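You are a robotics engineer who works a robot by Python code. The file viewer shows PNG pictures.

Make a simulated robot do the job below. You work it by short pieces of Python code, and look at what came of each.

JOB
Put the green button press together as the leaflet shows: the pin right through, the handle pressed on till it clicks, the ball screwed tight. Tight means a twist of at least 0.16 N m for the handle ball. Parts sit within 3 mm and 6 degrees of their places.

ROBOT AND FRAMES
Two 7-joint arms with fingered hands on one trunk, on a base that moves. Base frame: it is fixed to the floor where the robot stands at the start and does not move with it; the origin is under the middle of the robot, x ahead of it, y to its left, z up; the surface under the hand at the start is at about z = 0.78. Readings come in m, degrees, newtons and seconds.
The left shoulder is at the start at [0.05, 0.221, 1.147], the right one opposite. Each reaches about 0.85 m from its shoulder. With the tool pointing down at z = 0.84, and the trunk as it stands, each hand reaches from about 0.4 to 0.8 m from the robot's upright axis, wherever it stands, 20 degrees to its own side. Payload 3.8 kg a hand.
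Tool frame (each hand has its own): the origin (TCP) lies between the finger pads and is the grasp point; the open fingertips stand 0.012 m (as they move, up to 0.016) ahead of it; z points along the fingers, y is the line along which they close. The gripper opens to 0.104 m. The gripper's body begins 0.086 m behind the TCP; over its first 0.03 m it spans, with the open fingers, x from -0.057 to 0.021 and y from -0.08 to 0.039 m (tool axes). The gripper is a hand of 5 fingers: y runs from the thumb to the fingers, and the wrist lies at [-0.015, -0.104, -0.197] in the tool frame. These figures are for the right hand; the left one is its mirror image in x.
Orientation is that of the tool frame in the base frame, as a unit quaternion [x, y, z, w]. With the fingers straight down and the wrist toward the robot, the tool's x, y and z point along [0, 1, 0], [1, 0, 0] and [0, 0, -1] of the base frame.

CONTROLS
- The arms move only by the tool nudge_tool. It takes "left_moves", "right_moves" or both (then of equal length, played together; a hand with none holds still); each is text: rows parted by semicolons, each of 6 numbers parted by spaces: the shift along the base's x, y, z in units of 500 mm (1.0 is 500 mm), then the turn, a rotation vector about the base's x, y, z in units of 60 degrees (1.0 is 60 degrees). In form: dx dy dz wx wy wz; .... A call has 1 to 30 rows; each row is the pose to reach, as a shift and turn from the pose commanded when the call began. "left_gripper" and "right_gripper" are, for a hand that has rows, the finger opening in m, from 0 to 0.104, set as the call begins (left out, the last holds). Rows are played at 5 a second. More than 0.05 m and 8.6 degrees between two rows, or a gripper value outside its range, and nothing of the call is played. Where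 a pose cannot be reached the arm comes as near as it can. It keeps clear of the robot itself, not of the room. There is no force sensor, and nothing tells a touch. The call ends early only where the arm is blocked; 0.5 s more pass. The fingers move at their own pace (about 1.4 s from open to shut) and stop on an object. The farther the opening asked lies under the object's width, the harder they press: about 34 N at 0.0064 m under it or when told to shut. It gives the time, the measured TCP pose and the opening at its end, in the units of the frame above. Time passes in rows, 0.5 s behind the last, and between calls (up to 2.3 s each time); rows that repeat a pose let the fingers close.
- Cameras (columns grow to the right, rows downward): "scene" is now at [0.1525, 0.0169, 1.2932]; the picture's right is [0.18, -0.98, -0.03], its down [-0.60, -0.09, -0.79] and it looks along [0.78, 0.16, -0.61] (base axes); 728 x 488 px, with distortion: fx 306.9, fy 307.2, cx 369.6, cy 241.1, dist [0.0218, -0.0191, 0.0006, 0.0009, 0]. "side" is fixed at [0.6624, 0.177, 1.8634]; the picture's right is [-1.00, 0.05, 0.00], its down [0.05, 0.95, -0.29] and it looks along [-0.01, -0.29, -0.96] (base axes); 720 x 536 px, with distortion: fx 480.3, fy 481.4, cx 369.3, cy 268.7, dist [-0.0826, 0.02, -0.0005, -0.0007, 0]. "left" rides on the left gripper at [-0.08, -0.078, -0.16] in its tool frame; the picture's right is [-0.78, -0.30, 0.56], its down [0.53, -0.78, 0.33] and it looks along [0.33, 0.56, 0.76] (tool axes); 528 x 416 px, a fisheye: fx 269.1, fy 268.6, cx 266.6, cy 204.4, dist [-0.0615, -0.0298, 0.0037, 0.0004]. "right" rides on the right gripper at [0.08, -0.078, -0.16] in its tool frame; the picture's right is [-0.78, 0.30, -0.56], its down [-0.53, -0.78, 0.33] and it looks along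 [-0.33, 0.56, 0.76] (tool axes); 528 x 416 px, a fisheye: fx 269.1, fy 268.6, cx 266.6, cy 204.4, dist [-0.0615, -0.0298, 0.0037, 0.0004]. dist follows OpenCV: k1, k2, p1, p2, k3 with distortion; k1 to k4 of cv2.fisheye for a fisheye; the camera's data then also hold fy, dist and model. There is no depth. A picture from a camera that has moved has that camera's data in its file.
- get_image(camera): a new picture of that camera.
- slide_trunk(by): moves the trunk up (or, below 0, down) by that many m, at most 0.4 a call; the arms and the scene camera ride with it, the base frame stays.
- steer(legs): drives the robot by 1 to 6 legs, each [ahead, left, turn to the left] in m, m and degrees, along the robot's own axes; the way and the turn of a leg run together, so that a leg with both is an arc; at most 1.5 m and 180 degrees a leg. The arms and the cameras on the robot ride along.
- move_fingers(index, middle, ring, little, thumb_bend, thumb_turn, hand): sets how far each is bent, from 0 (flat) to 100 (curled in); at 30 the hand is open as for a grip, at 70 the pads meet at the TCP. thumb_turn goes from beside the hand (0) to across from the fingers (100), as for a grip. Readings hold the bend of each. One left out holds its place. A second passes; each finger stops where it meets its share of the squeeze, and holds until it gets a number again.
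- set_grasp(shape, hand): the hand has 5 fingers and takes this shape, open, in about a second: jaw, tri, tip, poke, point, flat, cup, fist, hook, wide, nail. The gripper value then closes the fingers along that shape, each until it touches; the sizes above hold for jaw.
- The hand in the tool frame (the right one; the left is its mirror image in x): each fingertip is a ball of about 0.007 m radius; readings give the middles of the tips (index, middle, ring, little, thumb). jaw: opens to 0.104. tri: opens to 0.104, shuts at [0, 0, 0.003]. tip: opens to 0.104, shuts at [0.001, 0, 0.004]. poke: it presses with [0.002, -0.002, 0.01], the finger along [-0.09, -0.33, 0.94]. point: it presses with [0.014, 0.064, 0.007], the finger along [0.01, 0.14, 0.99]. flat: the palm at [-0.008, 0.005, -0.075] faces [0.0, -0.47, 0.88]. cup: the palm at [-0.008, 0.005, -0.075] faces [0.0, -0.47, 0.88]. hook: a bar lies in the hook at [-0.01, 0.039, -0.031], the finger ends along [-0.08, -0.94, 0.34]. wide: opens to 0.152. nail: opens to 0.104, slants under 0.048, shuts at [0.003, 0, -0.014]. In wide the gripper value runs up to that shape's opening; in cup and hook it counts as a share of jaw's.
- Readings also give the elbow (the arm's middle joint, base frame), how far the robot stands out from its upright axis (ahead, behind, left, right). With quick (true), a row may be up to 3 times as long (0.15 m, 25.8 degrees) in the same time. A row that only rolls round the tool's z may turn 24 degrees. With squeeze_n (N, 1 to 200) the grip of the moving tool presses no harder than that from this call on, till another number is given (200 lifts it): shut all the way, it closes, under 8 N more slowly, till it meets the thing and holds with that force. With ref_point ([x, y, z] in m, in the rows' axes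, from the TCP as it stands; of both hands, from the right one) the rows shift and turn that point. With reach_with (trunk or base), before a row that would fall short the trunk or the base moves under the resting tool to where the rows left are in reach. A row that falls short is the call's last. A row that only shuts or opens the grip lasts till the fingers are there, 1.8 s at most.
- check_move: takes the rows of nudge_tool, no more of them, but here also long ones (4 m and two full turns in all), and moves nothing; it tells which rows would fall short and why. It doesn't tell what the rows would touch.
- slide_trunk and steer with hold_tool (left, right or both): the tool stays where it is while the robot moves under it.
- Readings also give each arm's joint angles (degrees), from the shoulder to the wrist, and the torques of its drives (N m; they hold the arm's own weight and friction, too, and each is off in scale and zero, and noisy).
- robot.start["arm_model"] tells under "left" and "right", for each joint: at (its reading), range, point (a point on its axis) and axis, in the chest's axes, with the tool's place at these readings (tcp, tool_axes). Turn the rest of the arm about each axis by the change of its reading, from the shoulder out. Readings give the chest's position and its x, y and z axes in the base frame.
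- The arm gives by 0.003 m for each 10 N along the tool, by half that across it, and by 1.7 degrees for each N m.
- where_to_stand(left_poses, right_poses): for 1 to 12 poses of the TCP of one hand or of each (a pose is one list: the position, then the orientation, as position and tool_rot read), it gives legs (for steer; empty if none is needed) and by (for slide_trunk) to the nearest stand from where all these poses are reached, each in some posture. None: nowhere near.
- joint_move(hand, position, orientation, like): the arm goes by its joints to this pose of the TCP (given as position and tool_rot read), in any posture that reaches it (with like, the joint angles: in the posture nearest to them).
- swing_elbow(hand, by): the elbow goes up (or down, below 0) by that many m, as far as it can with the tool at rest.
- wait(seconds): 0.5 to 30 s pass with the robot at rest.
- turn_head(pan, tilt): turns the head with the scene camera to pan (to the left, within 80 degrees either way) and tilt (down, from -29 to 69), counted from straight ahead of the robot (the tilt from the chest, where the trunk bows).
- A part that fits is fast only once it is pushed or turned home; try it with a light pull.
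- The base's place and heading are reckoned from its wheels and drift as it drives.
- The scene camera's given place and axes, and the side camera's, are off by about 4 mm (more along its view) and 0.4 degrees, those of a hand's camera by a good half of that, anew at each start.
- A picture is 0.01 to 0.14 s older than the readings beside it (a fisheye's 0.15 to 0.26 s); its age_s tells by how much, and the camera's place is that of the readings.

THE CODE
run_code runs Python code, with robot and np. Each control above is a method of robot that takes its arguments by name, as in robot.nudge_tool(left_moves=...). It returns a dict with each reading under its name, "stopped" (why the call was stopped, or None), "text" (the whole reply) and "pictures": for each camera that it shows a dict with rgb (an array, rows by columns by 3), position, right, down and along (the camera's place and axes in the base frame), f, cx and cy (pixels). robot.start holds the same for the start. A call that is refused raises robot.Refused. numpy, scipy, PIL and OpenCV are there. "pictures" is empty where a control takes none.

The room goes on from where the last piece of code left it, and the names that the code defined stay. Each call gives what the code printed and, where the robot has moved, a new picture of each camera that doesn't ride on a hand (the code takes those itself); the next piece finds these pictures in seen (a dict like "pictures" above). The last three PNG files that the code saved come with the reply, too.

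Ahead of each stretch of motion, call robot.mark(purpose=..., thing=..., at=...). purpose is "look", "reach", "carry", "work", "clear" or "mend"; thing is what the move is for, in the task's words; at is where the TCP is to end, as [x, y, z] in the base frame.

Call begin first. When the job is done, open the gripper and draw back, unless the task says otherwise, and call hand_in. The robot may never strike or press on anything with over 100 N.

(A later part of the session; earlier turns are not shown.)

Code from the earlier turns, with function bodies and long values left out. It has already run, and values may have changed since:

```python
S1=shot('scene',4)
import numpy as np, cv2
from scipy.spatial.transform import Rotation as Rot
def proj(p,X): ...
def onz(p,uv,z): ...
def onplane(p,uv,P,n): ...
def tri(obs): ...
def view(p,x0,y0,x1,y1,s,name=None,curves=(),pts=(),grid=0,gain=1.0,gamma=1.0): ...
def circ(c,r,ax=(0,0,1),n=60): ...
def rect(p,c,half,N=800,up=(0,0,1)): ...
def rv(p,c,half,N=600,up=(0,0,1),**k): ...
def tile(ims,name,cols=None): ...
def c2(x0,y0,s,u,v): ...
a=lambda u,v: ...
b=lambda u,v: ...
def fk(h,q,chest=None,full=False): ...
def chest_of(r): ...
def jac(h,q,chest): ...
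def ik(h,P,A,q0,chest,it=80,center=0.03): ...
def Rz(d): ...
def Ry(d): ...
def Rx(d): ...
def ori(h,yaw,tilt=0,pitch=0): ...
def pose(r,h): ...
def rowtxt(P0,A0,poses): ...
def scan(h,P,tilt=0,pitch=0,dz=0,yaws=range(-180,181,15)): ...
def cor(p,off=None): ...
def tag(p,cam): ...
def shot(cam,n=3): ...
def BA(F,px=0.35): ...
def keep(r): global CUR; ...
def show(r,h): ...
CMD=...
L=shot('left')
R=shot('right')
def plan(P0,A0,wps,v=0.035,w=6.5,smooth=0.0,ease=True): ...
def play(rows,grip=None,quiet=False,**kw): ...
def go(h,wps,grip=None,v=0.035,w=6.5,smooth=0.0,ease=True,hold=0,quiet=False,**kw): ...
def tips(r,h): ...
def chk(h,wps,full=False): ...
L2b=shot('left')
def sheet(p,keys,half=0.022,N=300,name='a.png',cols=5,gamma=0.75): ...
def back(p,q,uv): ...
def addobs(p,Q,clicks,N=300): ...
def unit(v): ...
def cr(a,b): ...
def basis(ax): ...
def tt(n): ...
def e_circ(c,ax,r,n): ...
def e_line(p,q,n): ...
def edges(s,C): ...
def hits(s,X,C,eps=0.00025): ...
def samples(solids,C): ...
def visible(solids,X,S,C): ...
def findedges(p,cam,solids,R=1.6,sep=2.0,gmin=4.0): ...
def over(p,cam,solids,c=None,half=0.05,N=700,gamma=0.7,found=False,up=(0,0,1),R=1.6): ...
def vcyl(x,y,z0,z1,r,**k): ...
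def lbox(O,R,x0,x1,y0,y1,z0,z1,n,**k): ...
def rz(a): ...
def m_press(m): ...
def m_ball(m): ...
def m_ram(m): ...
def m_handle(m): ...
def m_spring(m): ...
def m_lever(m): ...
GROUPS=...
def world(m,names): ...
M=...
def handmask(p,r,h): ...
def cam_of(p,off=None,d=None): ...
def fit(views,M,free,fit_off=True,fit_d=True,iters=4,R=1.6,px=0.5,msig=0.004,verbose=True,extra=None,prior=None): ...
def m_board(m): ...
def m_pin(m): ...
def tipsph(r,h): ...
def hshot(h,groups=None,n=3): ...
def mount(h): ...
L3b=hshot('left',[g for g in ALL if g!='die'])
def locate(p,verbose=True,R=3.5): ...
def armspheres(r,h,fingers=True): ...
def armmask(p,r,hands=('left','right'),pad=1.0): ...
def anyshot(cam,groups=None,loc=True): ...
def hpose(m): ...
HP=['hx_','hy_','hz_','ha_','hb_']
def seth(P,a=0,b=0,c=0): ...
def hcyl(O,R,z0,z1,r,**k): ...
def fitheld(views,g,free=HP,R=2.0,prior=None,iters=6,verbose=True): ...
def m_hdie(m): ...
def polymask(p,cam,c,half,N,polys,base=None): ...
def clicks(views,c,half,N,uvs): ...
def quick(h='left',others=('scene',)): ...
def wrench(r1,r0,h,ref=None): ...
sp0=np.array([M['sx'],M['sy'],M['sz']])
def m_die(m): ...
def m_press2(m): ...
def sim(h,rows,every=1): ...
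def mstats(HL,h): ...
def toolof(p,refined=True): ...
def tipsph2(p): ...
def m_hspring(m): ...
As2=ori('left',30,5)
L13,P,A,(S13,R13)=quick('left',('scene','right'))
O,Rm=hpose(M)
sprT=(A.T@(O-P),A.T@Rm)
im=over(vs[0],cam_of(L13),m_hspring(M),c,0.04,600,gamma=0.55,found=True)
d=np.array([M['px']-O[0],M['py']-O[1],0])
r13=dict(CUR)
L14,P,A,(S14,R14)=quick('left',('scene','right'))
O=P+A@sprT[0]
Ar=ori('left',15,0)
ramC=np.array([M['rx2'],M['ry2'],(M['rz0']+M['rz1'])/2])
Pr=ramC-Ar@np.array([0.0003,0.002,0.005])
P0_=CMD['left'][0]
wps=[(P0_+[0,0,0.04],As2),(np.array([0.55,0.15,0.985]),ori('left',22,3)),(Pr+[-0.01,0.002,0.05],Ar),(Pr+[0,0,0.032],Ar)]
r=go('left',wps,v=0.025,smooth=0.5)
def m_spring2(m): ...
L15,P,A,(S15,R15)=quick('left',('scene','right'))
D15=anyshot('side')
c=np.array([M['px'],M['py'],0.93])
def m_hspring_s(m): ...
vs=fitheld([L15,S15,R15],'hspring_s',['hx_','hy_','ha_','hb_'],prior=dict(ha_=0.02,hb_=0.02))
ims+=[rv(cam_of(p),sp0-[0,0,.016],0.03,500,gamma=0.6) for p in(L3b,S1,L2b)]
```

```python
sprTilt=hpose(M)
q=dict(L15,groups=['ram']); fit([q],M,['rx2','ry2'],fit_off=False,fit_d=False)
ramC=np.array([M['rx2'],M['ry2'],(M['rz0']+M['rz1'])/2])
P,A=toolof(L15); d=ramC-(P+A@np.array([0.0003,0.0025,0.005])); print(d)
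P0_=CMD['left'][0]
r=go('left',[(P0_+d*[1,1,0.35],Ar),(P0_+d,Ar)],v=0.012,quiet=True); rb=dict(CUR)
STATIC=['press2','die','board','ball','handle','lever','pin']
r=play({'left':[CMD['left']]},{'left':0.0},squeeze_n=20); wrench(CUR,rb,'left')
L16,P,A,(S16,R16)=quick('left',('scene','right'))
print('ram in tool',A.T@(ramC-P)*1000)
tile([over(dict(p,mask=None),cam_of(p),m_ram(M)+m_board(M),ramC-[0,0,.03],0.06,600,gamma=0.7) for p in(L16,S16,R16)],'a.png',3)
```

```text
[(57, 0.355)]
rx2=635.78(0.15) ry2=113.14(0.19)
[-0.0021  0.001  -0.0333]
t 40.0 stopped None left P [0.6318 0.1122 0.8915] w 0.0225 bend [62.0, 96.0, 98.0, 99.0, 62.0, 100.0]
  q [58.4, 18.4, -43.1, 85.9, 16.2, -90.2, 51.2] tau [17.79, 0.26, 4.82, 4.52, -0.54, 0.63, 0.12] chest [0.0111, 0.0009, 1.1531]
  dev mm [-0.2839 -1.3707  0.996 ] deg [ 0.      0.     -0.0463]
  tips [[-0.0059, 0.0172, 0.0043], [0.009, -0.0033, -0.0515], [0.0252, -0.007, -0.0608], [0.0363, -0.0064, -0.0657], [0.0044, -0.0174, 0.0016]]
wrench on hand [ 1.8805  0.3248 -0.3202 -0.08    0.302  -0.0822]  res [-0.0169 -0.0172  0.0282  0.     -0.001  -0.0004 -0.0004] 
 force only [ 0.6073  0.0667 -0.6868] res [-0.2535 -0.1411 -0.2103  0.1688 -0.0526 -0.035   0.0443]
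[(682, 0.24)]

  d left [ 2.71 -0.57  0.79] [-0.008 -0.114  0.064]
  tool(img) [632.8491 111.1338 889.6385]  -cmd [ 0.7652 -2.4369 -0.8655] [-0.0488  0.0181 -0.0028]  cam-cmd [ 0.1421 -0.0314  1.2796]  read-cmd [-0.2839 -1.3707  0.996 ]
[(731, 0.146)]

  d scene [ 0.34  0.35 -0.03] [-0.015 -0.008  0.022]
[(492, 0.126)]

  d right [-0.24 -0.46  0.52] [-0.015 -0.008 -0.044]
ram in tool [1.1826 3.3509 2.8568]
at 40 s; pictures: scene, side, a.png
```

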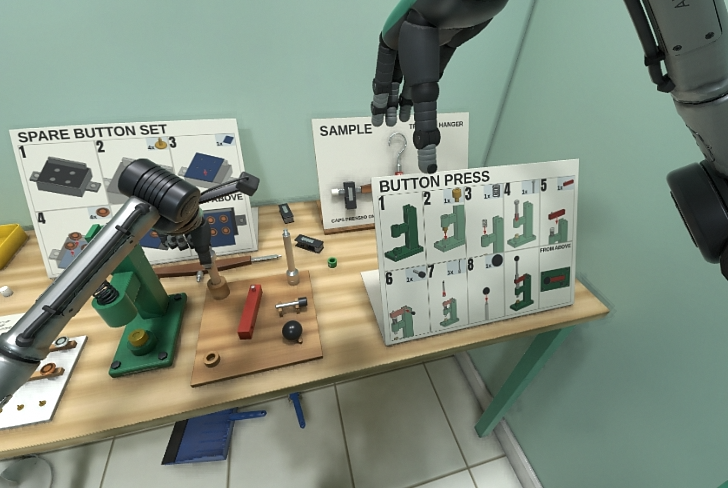

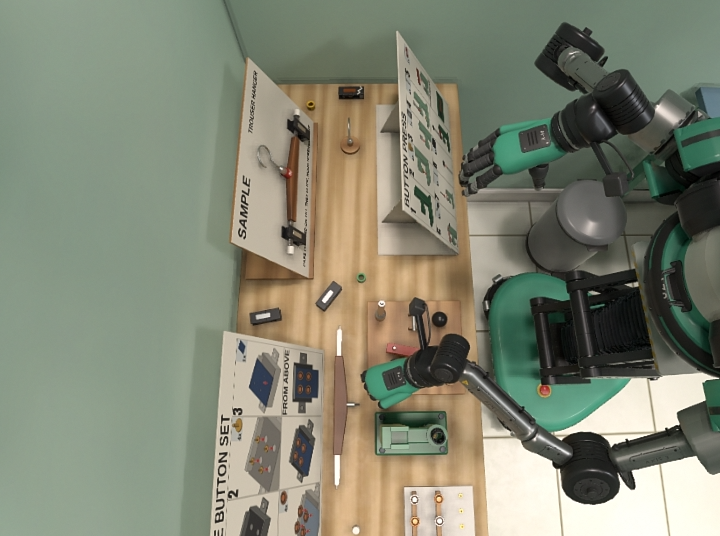

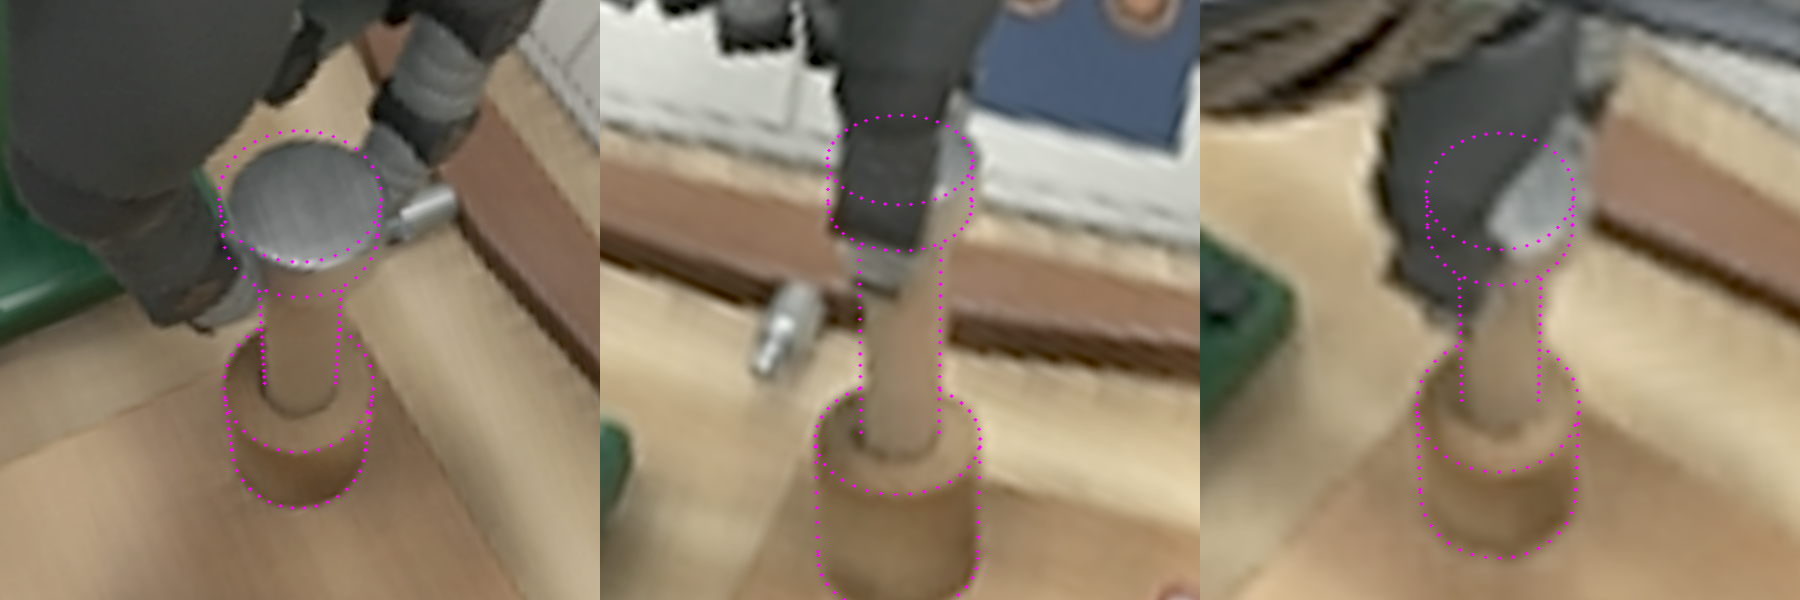

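```python
robot.mark(purpose="carry", thing="ram", at=[0.537,0.228,0.958])
P0_=CMD['left'][0]
r=play({'left':[(P0_+[0,0,z],Ar) for z in(0.001,0.005,0.012,0.018,0.021)]},{'left':0.0},squeeze_n=11); wrench(CUR,rb,'left')
L17,P,A,(S17,R17)=quick('left',('scene','right'))
def m_hram(m):
    O,R=hpose(m)  # O: middle of the head's top
    return [hcyl(O,R,-m['ram_h'],0,m['rr'],n=48,m=5),hcyl(O,R,-m['ram_l'],-m['ram_h'],m['rsr'],n=28,m=40,use='as')]
GROUPS['hram']=m_hram; M.update(ram_h=M['rz1']-M['rz0'],ram_l=M['rz1']-M['zd'])
seth([M['rx2']+0.001,M['ry2']-0.001,M['rz1']+0.021]); c=hpose(M)[0]-[0,0,.04]
tile([over(dict(p,mask=None),cam_of(p),m_hram(M)+m_board(M),c,0.06,600,gamma=0.7) for p in(L17,S17,R17)],'a.png',3)
```

```text
t 41.5 stopped None left P [0.632  0.1116 0.9116] w 0.02 bend [61.0, 100.0, 100.0, 100.0, 61.0, 100.0]
  q [60.1, 18.1, -42.2, 86.5, 17.0, -92.6, 50.4] tau [19.38, -0.25, 5.34, 4.46, -0.65, 0.8, 0.14] chest [0.0112, 0.0009, 1.1531]
  dev mm [-0.0839 -1.9707  0.096 ] deg [-0.0909  0.0698 -0.0463]
  tips [[-0.0004, 0.018, 0.0043], [0.009, -0.0018, -0.0586], [0.0244, -0.0051, -0.0662], [0.0369, -0.0053, -0.0699], [-0.0026, -0.019, 0.0028]]
wrench on hand [-2.8387  2.2682 -2.7401 -0.4235 -0.6815 -0.3233]  res [ 0.0018  0.0019 -0.003  -0.      0.0001  0.      0.    ] 
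 force only [ 0.073   0.2059 -2.1193] res [ 0.3666 -0.5188 -0.1202 -0.2972 -0.0198 -0.0759  0.0362]
[(751, 0.229)]

  d left [ 2.43 -2.08  2.35] [-0.043 -0.129  0.003]
  tool(img) [633.053  110.7048 909.9129]  -cmd [ 0.9691 -2.8659 -1.5911] [-0.0448  0.1261 -0.0273]  cam-cmd [-1.8241 -0.9065  1.0703]  read-cmd [-0.0839 -1.9707  0.096 ]
[(778, 0.152)]

  d scene [ 0.21  0.34 -0.13] [-0.013 -0.029  0.027]
[(545, 0.125)]

  d right [-0.12 -0.45  0.63] [-0.027 -0.001 -0.037]
at 42 s; pictures: scene, side, a.png
```

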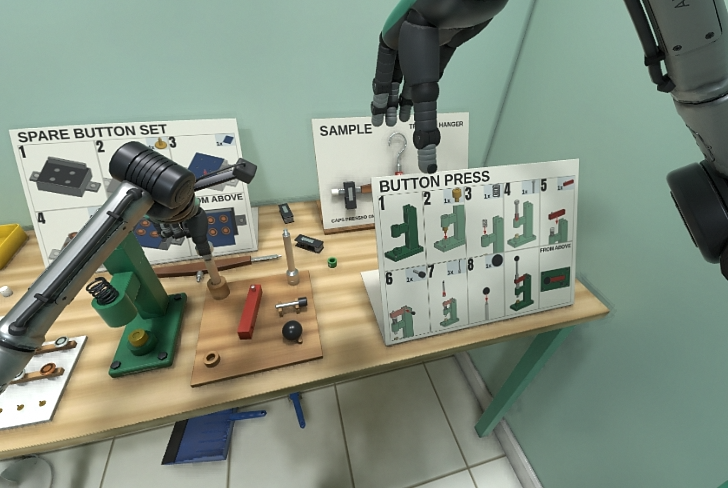

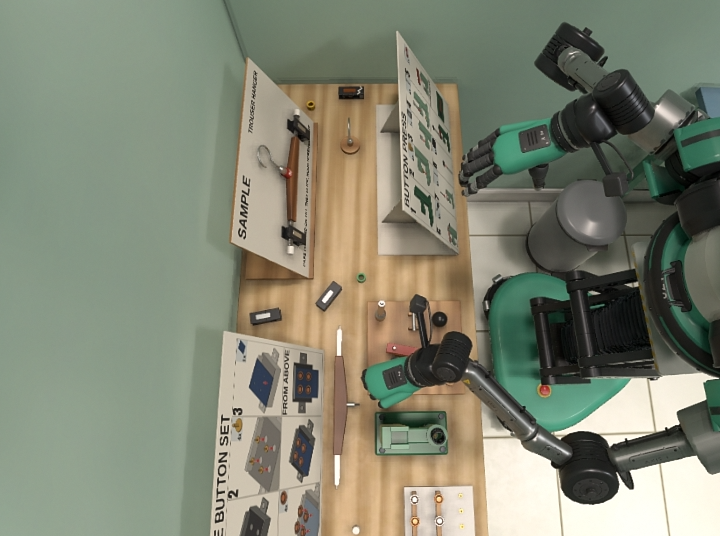

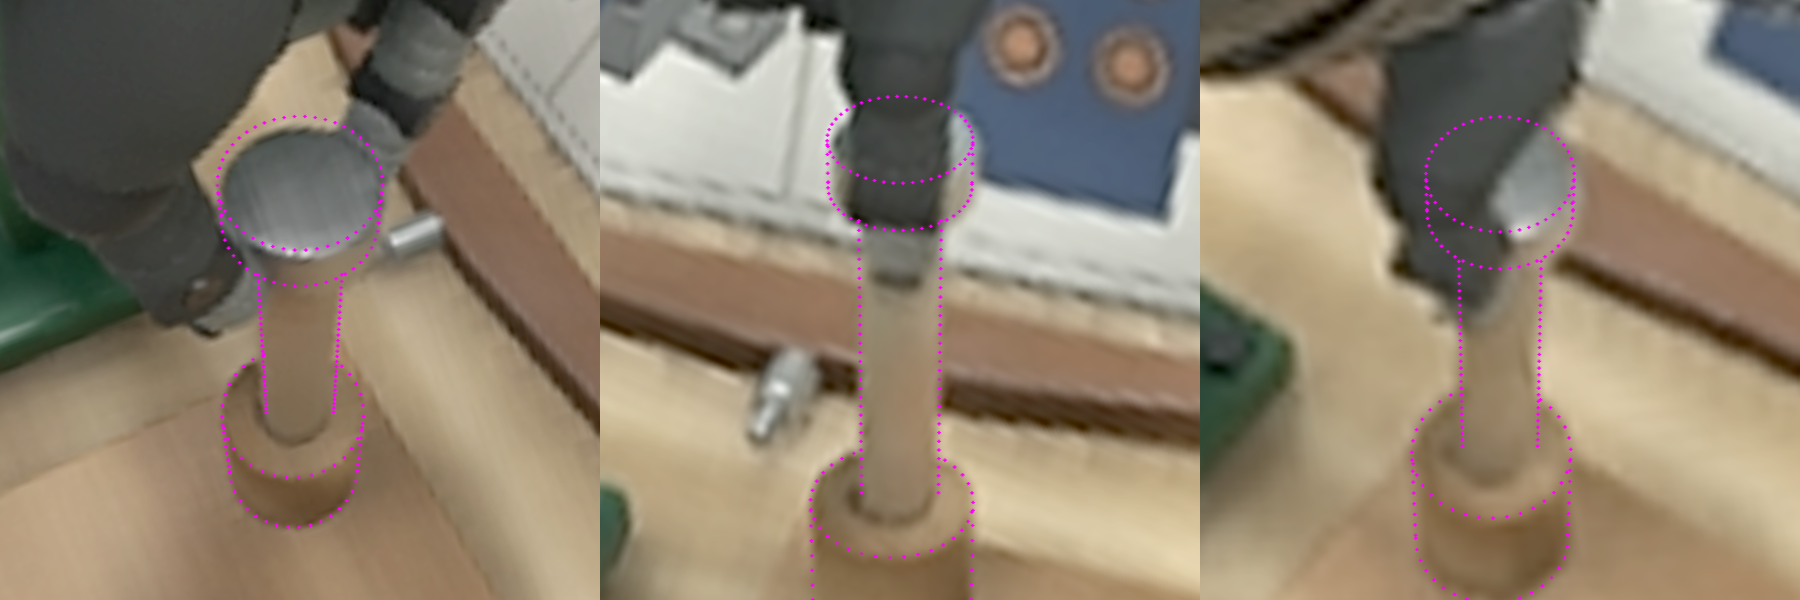

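```python
P0_=CMD['left'][0]
for yaw in(15,0,-15):
    A2=ori('left',yaw,0)
    hov=np.array([M['px'],M['py']+0.002,1.068])-A2@np.array([0.001,0.003,0])
    wps=[(P0_+[0,0,0.04],Ar),(np.array([0.57,0.15,1.07]),ori('left',(yaw+15)/2,0)),(hov,A2),(hov-[0,0,0.11],A2)]
    chk('left',wps); sim('left',plan(P0_,Ar,wps,v=0.025),3)
```

```text
every row is in reach
[0.6321 0.1136 0.9237] [ 61.  18. -42.  87.  18. -94.  50.] 0.0 [0.291 0.293 0.995]
[0.6118 0.1255 0.9902] [  66.   20.  -39.   93.   22. -103.   49.] 0.0 [0.3   0.304 1.017]
[0.5791 0.1447 1.0526] [  70.   23.  -36.  100.   27. -112.   48.] 0.0 [0.305 0.32  1.039]
[0.5497 0.1987 1.0688] [  68.   32.  -31.  108.   33. -115.   47.] 0.0 [0.284 0.364 1.04 ]
[0.5373 0.2286 1.0274] [  59.   40.  -29.  114.   36. -109.   48.] 0.0 [0.248 0.398 1.021]
[0.5373 0.2286 0.9641] [  51.   43.  -31.  115.   33. -100.   51.] 0.0 [0.221 0.411 1.001]
[0.5373 0.2286 0.958 ] [  50.   44.  -32.  116.   33. -100.   51.] 0.0 [0.218 0.412 1.   ]
every row is in reach
[0.6321 0.1136 0.9237] [ 61.  18. -42.  87.  18. -94.  50.] 0.0 [0.291 0.293 0.995]
[0.6117 0.1255 0.9903] [  66.   21.  -39.   93.   23. -102.   47.] 0.0 [0.299 0.307 1.016]
[0.579  0.1447 1.0529] [  69.   25.  -35.  101.   30. -109.   43.] 0.0 [0.301 0.328 1.038]
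[0.5495 0.1991 1.0688] [  66.   35.  -28.  108.   40. -109.   37.] 0.0 [0.275 0.376 1.038]
[0.5369 0.2294 1.0276] [  57.   43.  -25.  114.   45. -102.   34.] 0.0 [0.235 0.411 1.02 ]
[0.5369 0.2294 0.9641] [ 48.  46. -26. 115.  41. -93.  36.] 0.0 [0.207 0.422 1.   ]
[0.5369 0.2294 0.958 ] [ 47.  46. -27. 115.  41. -92.  36.] 0.0 [0.204 0.423 0.999]
every row is in reach
[0.6321 0.1136 0.923 ] [ 61.  18. -42.  87.  18. -94.  50.] 0.0 [0.291 0.293 0.995]
[0.614  0.1242 0.986 ] [  65.   21.  -39.   93.   24. -100.   45.] 0.0 [0.298 0.308 1.015]
[0.5832 0.1423 1.0449] [  68.   25.  -35.  100.   33. -106.   39.] 0.0 [0.298 0.332 1.034]
[0.5549 0.1865 1.0691] [  66.   34.  -28.  106.   45. -105.   29.] 0.0 [0.277 0.374 1.039]
[0.5367 0.2302 1.0464] [ 58.  44. -21. 110.  55. -98.  19.] 0.0 [0.236 0.415 1.028]
[0.5367 0.2302 0.9775] [ 48.  47. -22. 113.  52. -89.  20.] 0.0 [0.204 0.427 1.004]
[0.5367 0.2302 0.958 ] [ 45.  48. -23. 113.  51. -86.  20.] 0.0 [0.196 0.43  1.   ]
at 42 s; pictures: scene, side
```

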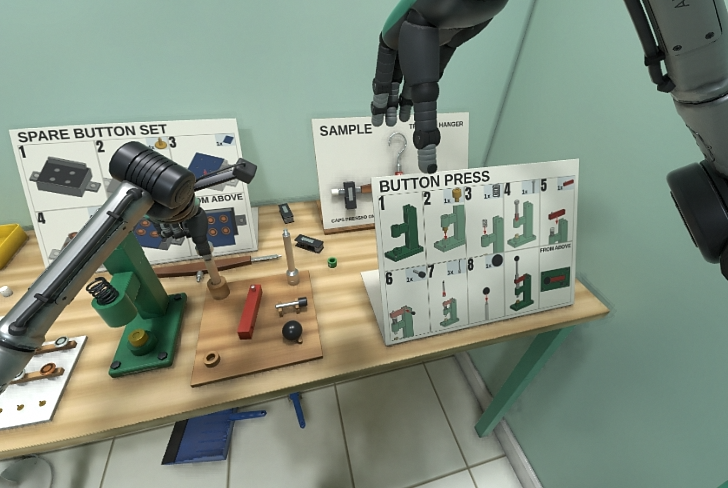

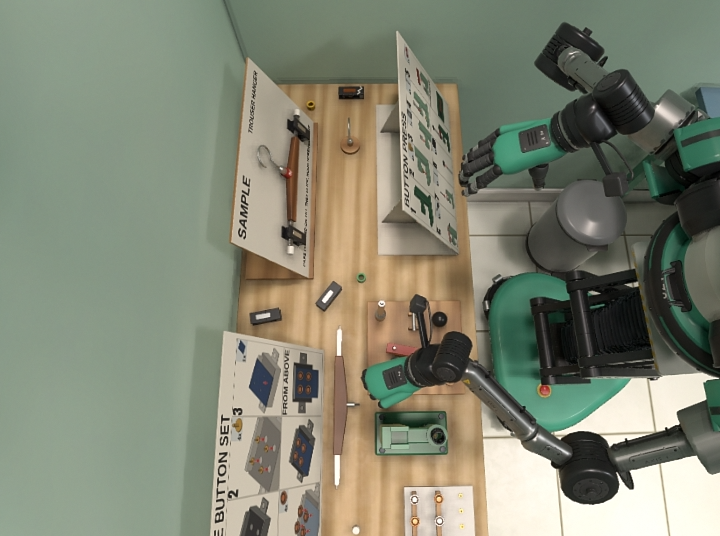

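```python
Ar2=ori('left',-5,0)
hov=np.array([M['px'],M['py']+0.003,1.074])-Ar2@np.array([0.0,0.0035,0])
rows=plan(P0_,Ar,[(P0_+[0,0,0.028],Ar)],v=0.01,ease=False)
rows+=plan(*rows[-1],[(P0_+[0,0,0.05],Ar),(np.array([0.57,0.15,1.078]),ori('left',5,0)),(hov+[0,-0.015,0.008],Ar2),(hov,Ar2)],v=0.022,smooth=0.6)
rows+=[rows[-1]]
r=play({'left':rows}); r18=dict(CUR)
L18,P,A,(S18,R18)=quick('left',('scene','right'))
seth(P+A@np.array([0.0,0.0035,-0.002])); c=hpose(M)[0]-[0,0,.07]
tile([over(dict(p,mask=None),cam_of(p),m_hram(M),c,0.085,650,gamma=0.7) for p in(L18,S18,R18)],'a.png',3)
```

```text
t 45.6 stopped None left P [0.5364 0.2316 1.0722] w 0.0206 bend [61.0, 100.0, 100.0, 100.0, 61.0, 100.0]
  q [66.0, 45.4, -27.5, 110.2, 53.6, -102.1, 30.9] tau [16.77, 2.42, 6.21, 1.81, -0.47, 0.93, 0.15] chest [0.0113, 0.001, 1.1529]
  dev mm [-0.0081 -0.0718 -1.8   ] deg [ 0.0845  0.0774 -0.1058]
  tips [[-0.0006, 0.0172, 0.0042], [0.009, -0.0018, -0.0586], [0.0244, -0.0051, -0.0662], [0.0369, -0.0053, -0.0699], [-0.0001, -0.0189, 0.0028]]
[(775, 0.216)]

  d left [-1.03 -0.85  0.21] [ 0.002 -0.27   0.013]
  tool(img) [ 537.0539  232.1617 1073.9892]  -cmd [ 0.6458  0.4899 -0.0108] [-0.06    0.064  -0.2164]  cam-cmd [-0.1175  0.858  -0.2113]  read-cmd [-0.0081 -0.0718 -1.8   ]
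[(1145, 0.17)]

  d scene [0.18 0.08 0.27] [ 0.024 -0.007  0.002]
[(866, 0.143)]

  d right [-0.11 -0.26  0.53] [-0.041  0.018 -0.04 ]
at 46 s; pictures: scene, side, a.png
```

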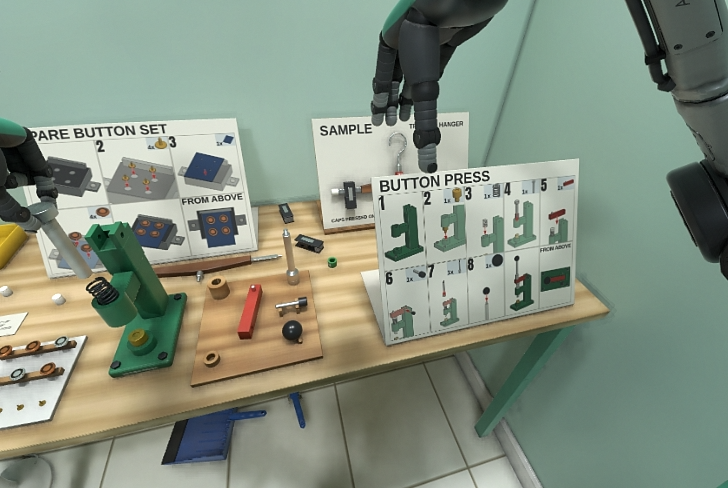

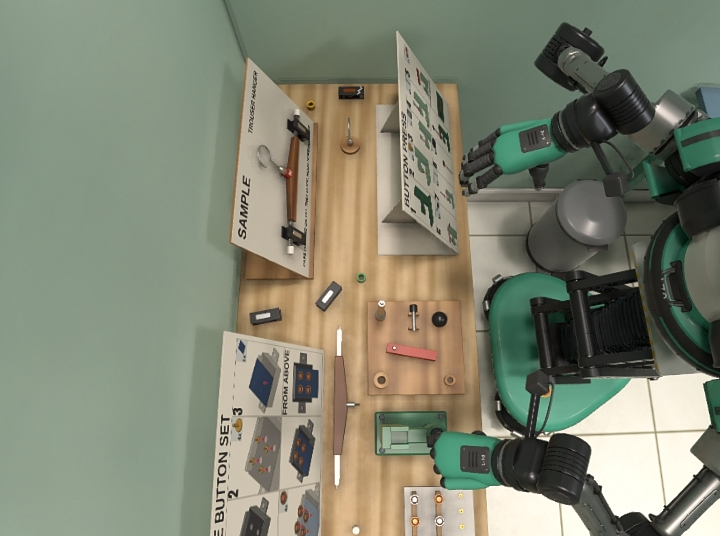

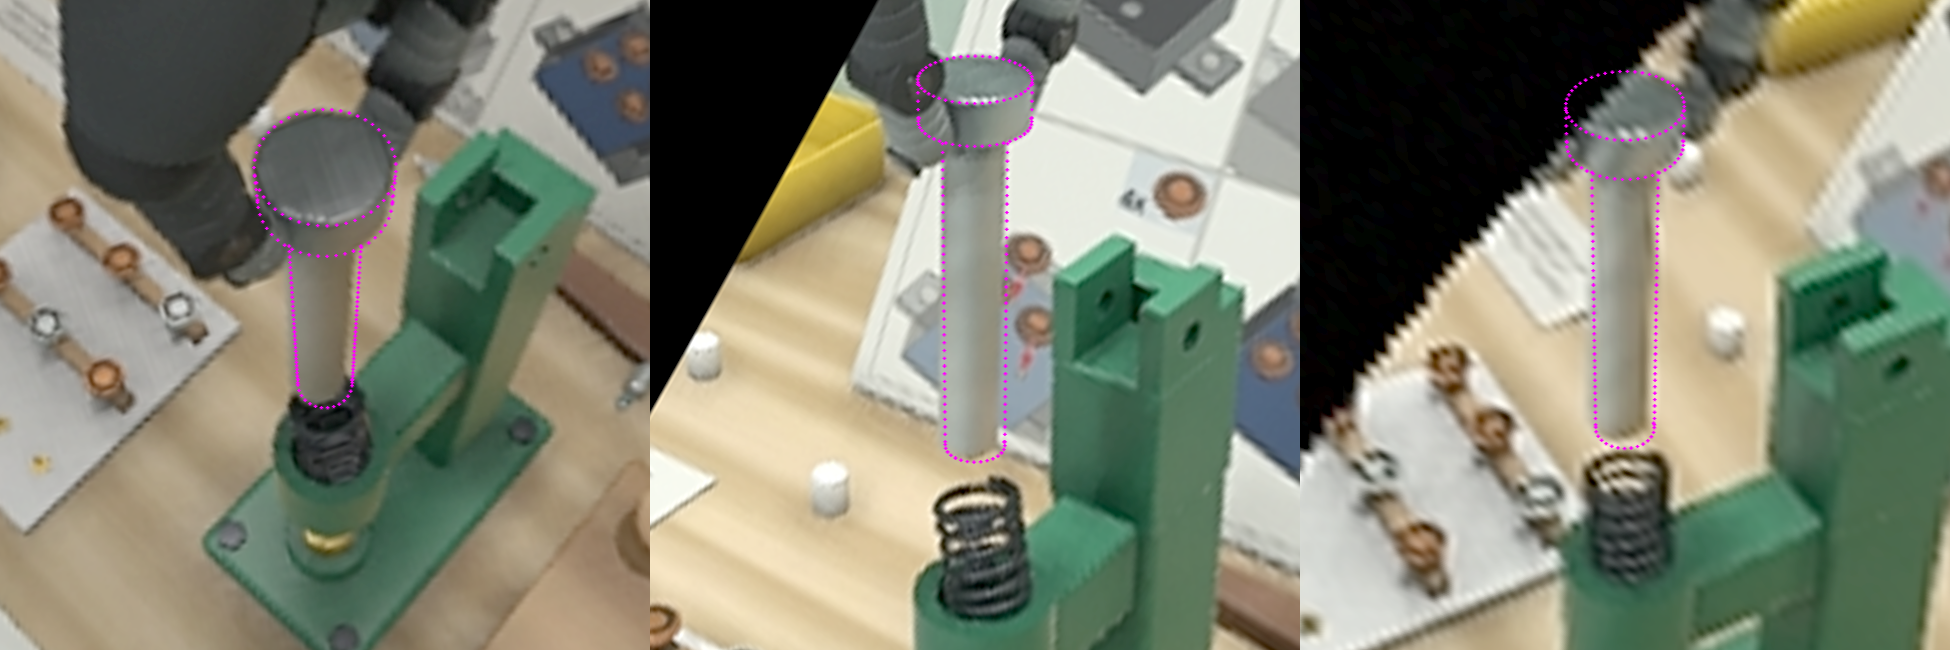

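```python
L18['hmask']=polymask(L18,cam_of(L18),c,0.085,650,[[(0,0),(300,0),(290,110),(252,160),(262,220),(288,250),(270,290),(0,290)],[(355,60),(480,0),(480,100),(400,160),(385,128),(355,112)]])
S18['hmask']=polymask(S18,cam_of(S18),c,0.085,650,[[(650,0),(935,0),(955,100),(955,150),(940,180),(650,300)],[(1000,0),(1090,0),(1040,90),(1000,60)]])
R18['hmask']=polymask(R18,cam_of(R18),c,0.085,650,[[(1300,0),(1760,0),(1720,140),(1660,100),(1600,125),(1560,180),(1300,300)]])
M['rsr']=0.0076
vs=fitheld([L18,S18,R18],'hram',HP+['rsr','ram_l'],prior=dict(ha_=0.01,hb_=0.01,rsr=0.001,ram_l=0.002)); print(M['rsr'],M['ram_l'])
O,Rm=hpose(M); tipR=O-Rm[:,2]*M['ram_l']; print('tip',tipR,'top in tool',A.T@(O-P)*1000); ramT=(A.T@(O-P),A.T@Rm)
ims=[over(p,cam_of(p),m_hram(M),tipR+[0,0,0.0],0.035,600,gamma=0.7,found=True) for p in vs]
ramPose=(O,Rm)
seth([0.5386,0.2251,0.9178],-10,3)
for p in(L18,S18,R18): p['hmask']=None
vs2=fitheld([L15,S15,R15,S18,R18],'hspring_s',['hx_','hy_','ha_','hb_'],prior=dict(ha_=0.02,hb_=0.02))
O2,R2=hpose(M); print('spring top',O2+R2[:,2]*M['sp_h'])
ims+=[over(dict(p,mask=None),cam_of(p),m_hspring(M)+m_press(M),[M['px'],M['py'],0.935],0.03,600,gamma=0.6) for p in(L18,S18,R18)]
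tile(ims,'a.png',3)
```

```text
hram at [ 540.8441  232.2708 1075.6662] tilt x,y, yaw deg [0.8035 0.4609 0.    ] sd {'hx_': np.float64(0.19), 'hy_': np.float64(0.15), 'hz_': np.float64(0.21), 'ha_': np.float64(0.28), 'hb_': np.float64(0.34), 'rsr': np.float64(0.07), 'ram_l': np.float64(0.54)}
0.007994789919347071 0.10692289387330502
tip [0.54   0.2338 0.9688] top in tool [ 0.4513  3.7629 -1.6814]
hspring_s at [538.5993 225.1476 917.8   ] tilt x,y, yaw deg [-11.2185   4.0709   0.    ] sd {'hx_': np.float64(0.43), 'hy_': np.float64(0.53), 'ha_': np.float64(2.5), 'hb_': np.float64(2.03)}
spring top [0.5408 0.2313 0.9486]
at 46 s; pictures: a.png
```

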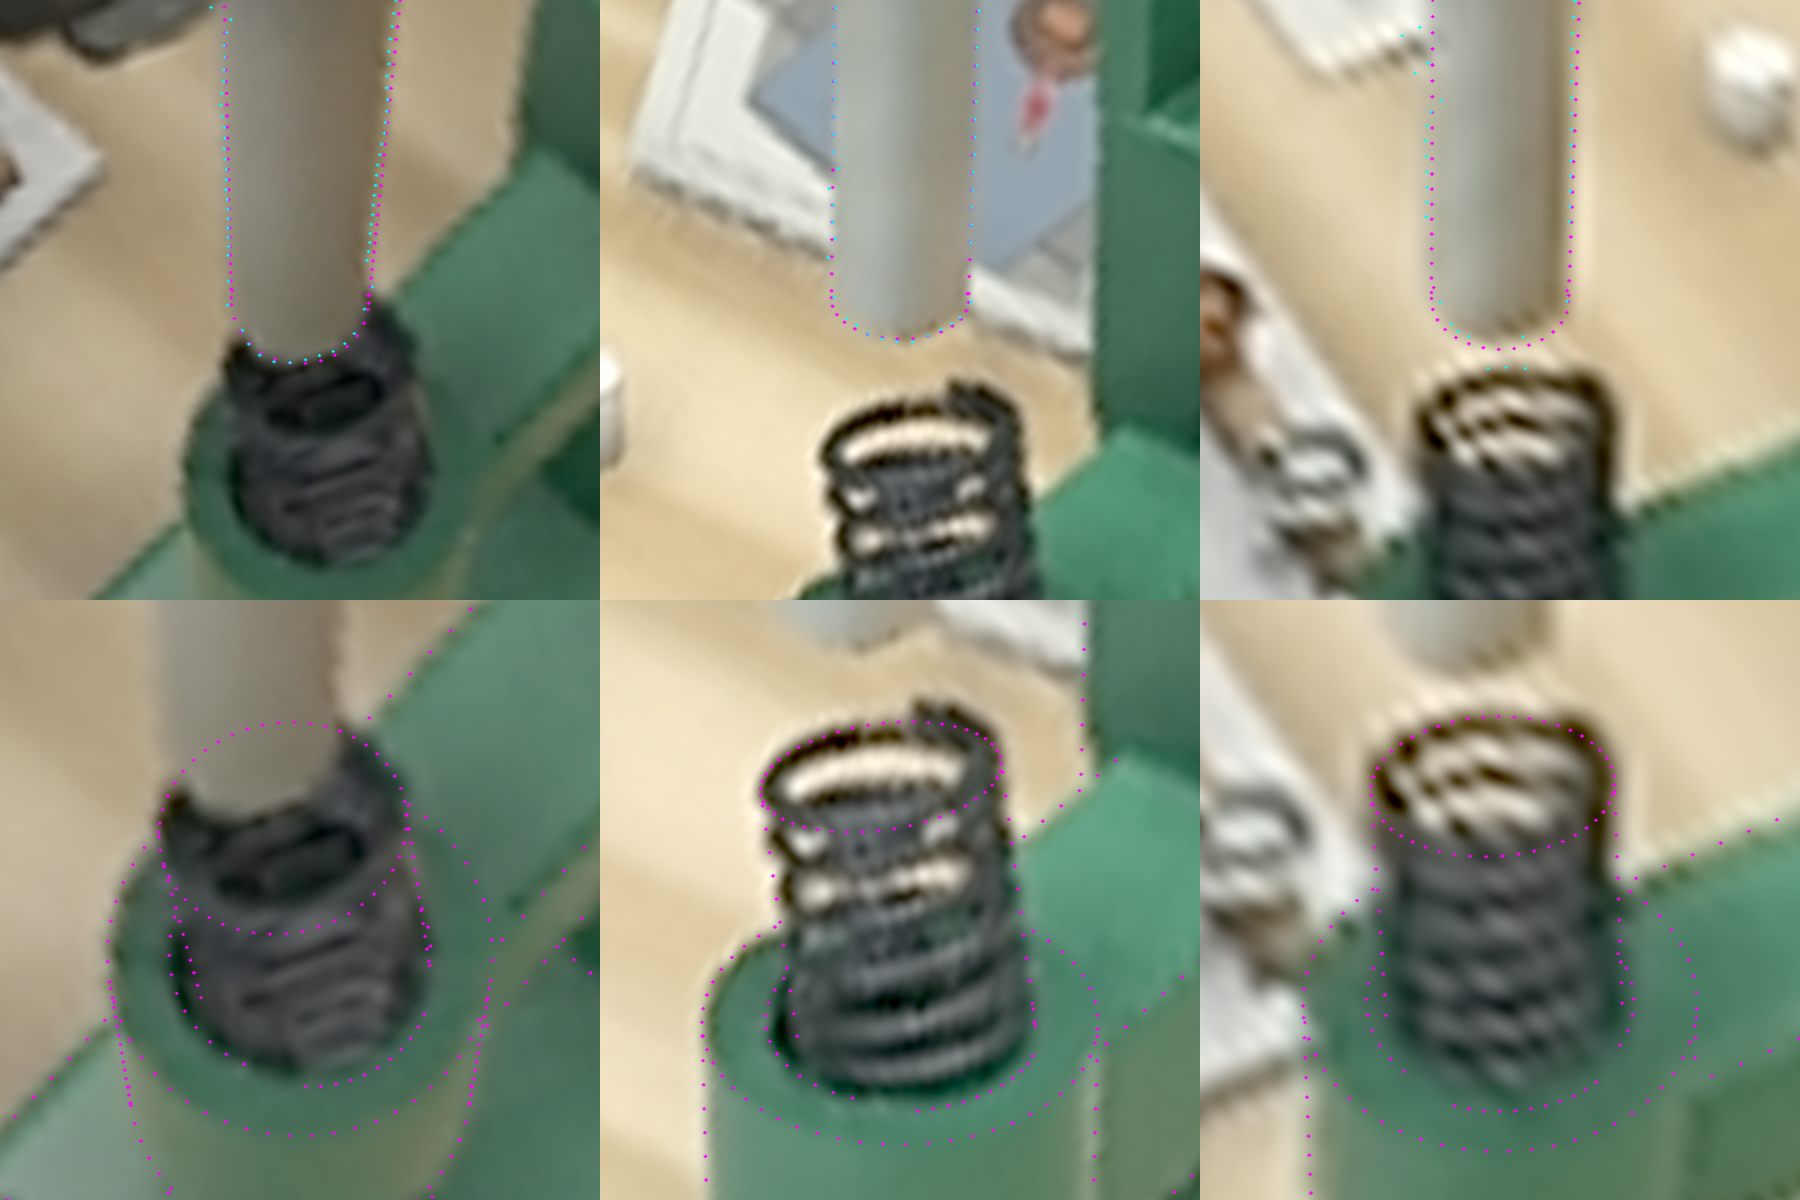

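```python
def tiprows(h,tipNow,targets,dR=None):
    """rows that take a point riding with the tool from tipNow to each target; dR: rotation vector (deg) reached by the first target(s)"""
    P0,A0=CMD[h]; out=[]
    for t in targets:
        X,rv_=t if isinstance(t,tuple) else (t,dR)
        Rr=Rot.from_rotvec(np.radians(rv_ if rv_ is not None else [0,0,0])).as_matrix()
        out.append((np.asarray(X)+Rr@(P0-tipNow),Rr@A0))
    return out
rows=tiprows('left',tipR,[(np.array([0.5408,0.2325,0.964]),[-0.6,-0.3,0]),np.array([0.5412,0.2317,0.957]),np.array([0.5412,0.2316,0.951]),np.array([0.5412,0.2315,0.946]),np.array([0.5411,0.2312,0.942]),np.array([0.5410,0.2310,0.940])],[-0.9,-0.46,0])
r=play({'left':rows}); wrench(CUR,r18,'left')
def ramlook(free=HP):
    global L,S,R,P,A,O,Rm,tipR,ramT
    L,P,A,(S,R)=quick('left',('scene','right'))
    O=P+A@ramT[0]; Rm=A@ramT[1]; seth(O,*np.degrees([-Rm[1,2],Rm[0,2]])); print('predicted tip',O-Rm[:,2]*M['ram_l'])
    for p in(L,S,R):
        cam=cam_of(p); m=np.zeros(p['rgb'].shape[:2],np.uint8)
        for t in(tips(CUR,'left')[0],tips(CUR,'left')[4]):
            cv2.fillConvexPoly(m,np.round(proj(cam,edges(dict(k='sph',c=t,r=0.012,n=14),cam['position'])[0][0])).astype(np.int32),1)
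        U=proj(cam,np.r_[circ([M['px'],M['py']+0.001,0.951],0.014),circ([M['px'],M['py'],0.84],0.014)]); cv2.fillConvexPoly(m,cv2.convexHull(np.round(U).astype(np.int32)),1)
        p['hmask']=m>0
    L['hmask']=L['hmask']|(L18['hmask'])
    vs=fitheld([L,S,R],'hram',free,prior=dict(hx_=0.001,hy_=0.001,hz_=0.001,ha_=0.002,hb_=0.002),R=1.6)
    O,Rm=hpose(M); tipR=O-Rm[:,2]*M['ram_l']; print('tip',tipR,'rel. to guide axis mm',(tipR[:2]-[M['px'],M['py']])*1000,'top in tool',A.T@(O-P)*1000)
    c=[M['px'],M['py'],0.94]
    tile([over(dict(p,mask=None),cam_of(p),m_hram(M)+m_press(M)[3:5],c,0.035,600,gamma=0.6) for p in(L,S,R)],'a.png',3)
ramlook()
```

```text
t 47.7 stopped None left P [0.5377 0.2298 1.0441] w 0.0206 bend [61.0, 100.0, 100.0, 100.0, 61.0, 100.0]
  q [60.8, 46.9, -26.9, 112.5, 52.4, -98.2, 31.7] tau [15.32, 3.72, 6.74, 2.24, -0.46, 0.97, 0.15] chest [0.0113, 0.001, 1.1529]
  dev mm [ 1.1208 -0.7548 -1.1306] deg [ 0.3232  0.2411 -0.1064]
  tips [[-0.0006, 0.0172, 0.0042], [0.009, -0.0018, -0.0586], [0.0244, -0.0051, -0.0662], [0.0369, -0.0053, -0.0699], [-0.0001, -0.0189, 0.0028]]
wrench on hand [ 7.81   -5.5114  5.5855  1.2608  2.143   0.3897]  res [-0.0884 -0.119   0.1397 -0.     -0.0042 -0.0068 -0.0013] 
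 force only [ 0.1551 -0.2647  0.4599] res [-1.211   1.1829  0.663   0.5306  0.0147  0.1423  0.0152]
[(864, 0.185)]

  d left [-1.34 -1.06  1.08] [ 0.005 -0.188  0.005]
  tool(img) [ 537.4176  231.4902 1045.4937]  -cmd [0.8384 0.9353 0.2631] [ 0.2092  0.3003 -0.1975]  cam-cmd [-0.7972  0.7359  0.3294]  read-cmd [ 1.1208 -0.7548 -1.1306]
[(1151, 0.17)]

  d scene [0.24 0.03 0.26] [ 0.029 -0.011 -0.007]
[(874, 0.138)]

  d right [ 0.01 -0.15  0.62] [-0.04   0.019 -0.051]
predicted tip [0.5408 0.2319 0.9403]
Traceback (most recent call last):
  File "code46", line 27, in <module>
    ramlook()
    ~~~~~~~^^
  File "code46", line 22, in ramlook
    L['hmask']=L['hmask']|(L18['hmask'])
               ~~~~~~~~~~^^~~~~~~~~~~~~~
TypeError: unsupported operand type(s) for |: 'bool' and 'NoneType'
at 48 s; pictures: scene, side
```

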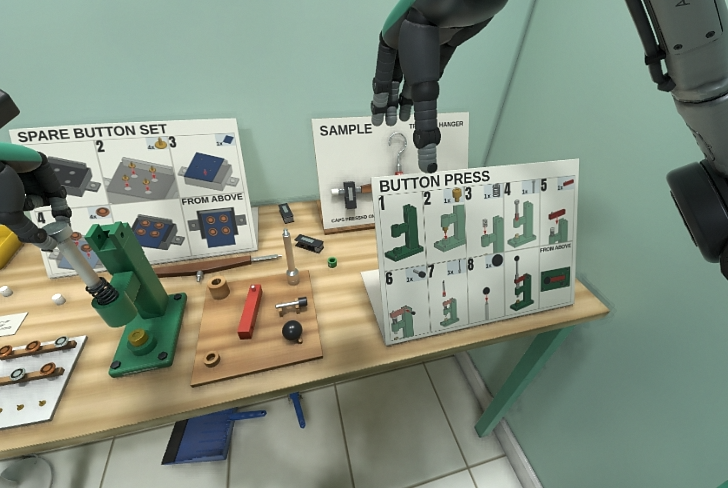

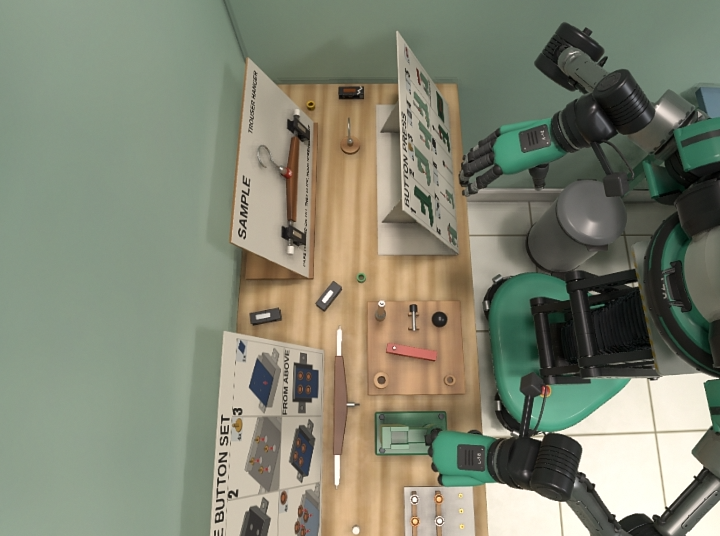

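```python
L18['hmask']=polymask(L18,cam_of(L18),ramPose[0]*0+ (toolof(L18)[0]+toolof(L18)[1]@np.array([0.0,0.0035,-0.002])-[0,0,.07]),0.085,650,[[(0,0),(300,0),(290,110),(252,160),(262,220),(288,250),(270,290),(0,290)],[(355,60),(480,0),(480,100),(400,160),(385,128),(355,112)]])
ramlook()
```

```text
[(864, 0.188)]

  d left [-1.32 -1.06  1.05] [ 0.004 -0.184  0.004]
  tool(img) [ 537.402   231.4808 1045.5133]  -cmd [0.8228 0.926  0.2827] [ 0.2123  0.2974 -0.1977]  cam-cmd [-0.7972  0.7359  0.3294]  read-cmd [ 1.1208 -0.7548 -1.1306]
[(1154, 0.172)]

  d scene [0.24 0.05 0.25] [ 0.025 -0.012 -0.005]
[(876, 0.141)]

  d right [ 0.01 -0.14  0.64] [-0.04   0.02  -0.051]
predicted tip [0.5407 0.2319 0.9403]
hram at [ 541.4262  231.8794 1046.8015] tilt x,y, yaw deg [-0.0221  0.3756  0.    ] sd {'hx_': np.float64(0.27), 'hy_': np.float64(0.18), 'hz_': np.float64(0.27), 'ha_': np.float64(0.54), 'hb_': np.float64(0.66)}
tip [0.5407 0.2318 0.9399] rel. to guide axis mm [0.8305 3.4714] top in tool [ 0.7463  3.9766 -1.2817]
at 48 s; pictures: a.png
```

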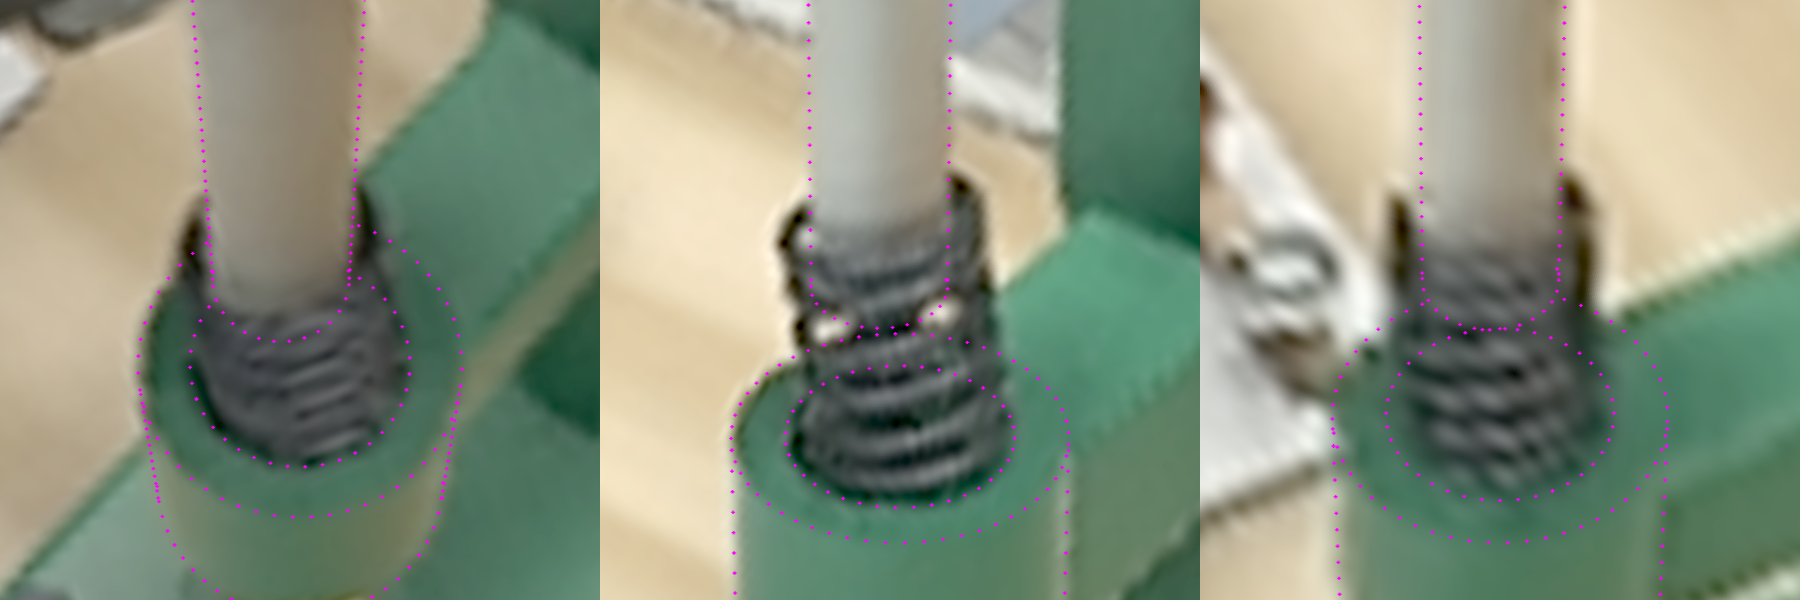

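```python
r19=dict(CUR)
rows=tiprows('left',tipR,[(np.array([0.5405,0.2312,0.936]),[0,-0.15,0]),np.array([0.5403,0.2305,0.931]),np.array([0.5402,0.2300,0.926]),np.array([0.5402,0.2298,0.9225]),np.array([0.5402,0.2297,0.921])],[0,-0.3,0])
r=play({'left':rows}); wrench(CUR,r19,'left')
ramlook()
```

```text
t 49.0 stopped None left P [0.5354 0.2268 1.0262] w 0.0206 bend [61.0, 100.0, 100.0, 100.0, 61.0, 100.0]
  q [57.5, 47.7, -27.0, 114.2, 51.0, -95.7, 32.7] tau [15.26, 3.59, 6.83, 2.46, -0.49, 1.16, 0.13] chest [0.0112, 0.001, 1.1529]
  dev mm [-0.1024 -1.6166 -0.1265] deg [ 0.2249  0.1399 -0.103 ]
  tips [[-0.0006, 0.0172, 0.0042], [0.009, -0.0018, -0.0586], [0.0244, -0.0051, -0.0662], [0.0369, -0.0053, -0.0699], [-0.0001, -0.0189, 0.0028]]
wrench on hand [ 0.5929 -0.0603  0.6245  0.0942  0.3561  0.0525]  res [-0.0424 -0.0559  0.0653 -0.     -0.0019 -0.0031 -0.0006] 
 force only [-0.582   0.3912 -0.1959] res [-0.2248  0.0463  0.0291  0.1866 -0.0123  0.0328 -0.041 ]
[(859, 0.188)]

  d left [-1.38 -0.12 -0.69] [-0.029 -0.178 -0.016]
  tool(img) [ 535.0581  227.73   1027.8936]  -cmd [-0.4444 -0.6867  1.5671] [ 0.0866  0.1297 -0.1478]  cam-cmd [-0.4859 -0.9702  0.5381]  read-cmd [-0.1024 -1.6166 -0.1265]
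[(1154, 0.172)]

  d scene [0.24 0.07 0.2 ] [ 0.025 -0.012 -0.006]
[(870, 0.139)]

  d right [ 0.08 -0.27  0.56] [-0.031  0.02  -0.048]
predicted tip [0.5393 0.228  0.9227]
hram at [ 539.2279  228.2759 1028.703 ] tilt x,y, yaw deg [-0.2588  0.477   0.    ] sd {'hx_': np.float64(0.28), 'hy_': np.float64(0.19), 'hz_': np.float64(0.32), 'ha_': np.float64(0.67), 'hb_': np.float64(0.8)}
tip [0.5383 0.2278 0.9218] rel. to guide axis mm [-1.5569 -0.5738] top in tool [ 0.9076  4.1137 -0.7713]
at 49 s; pictures: scene, side, a.png
```

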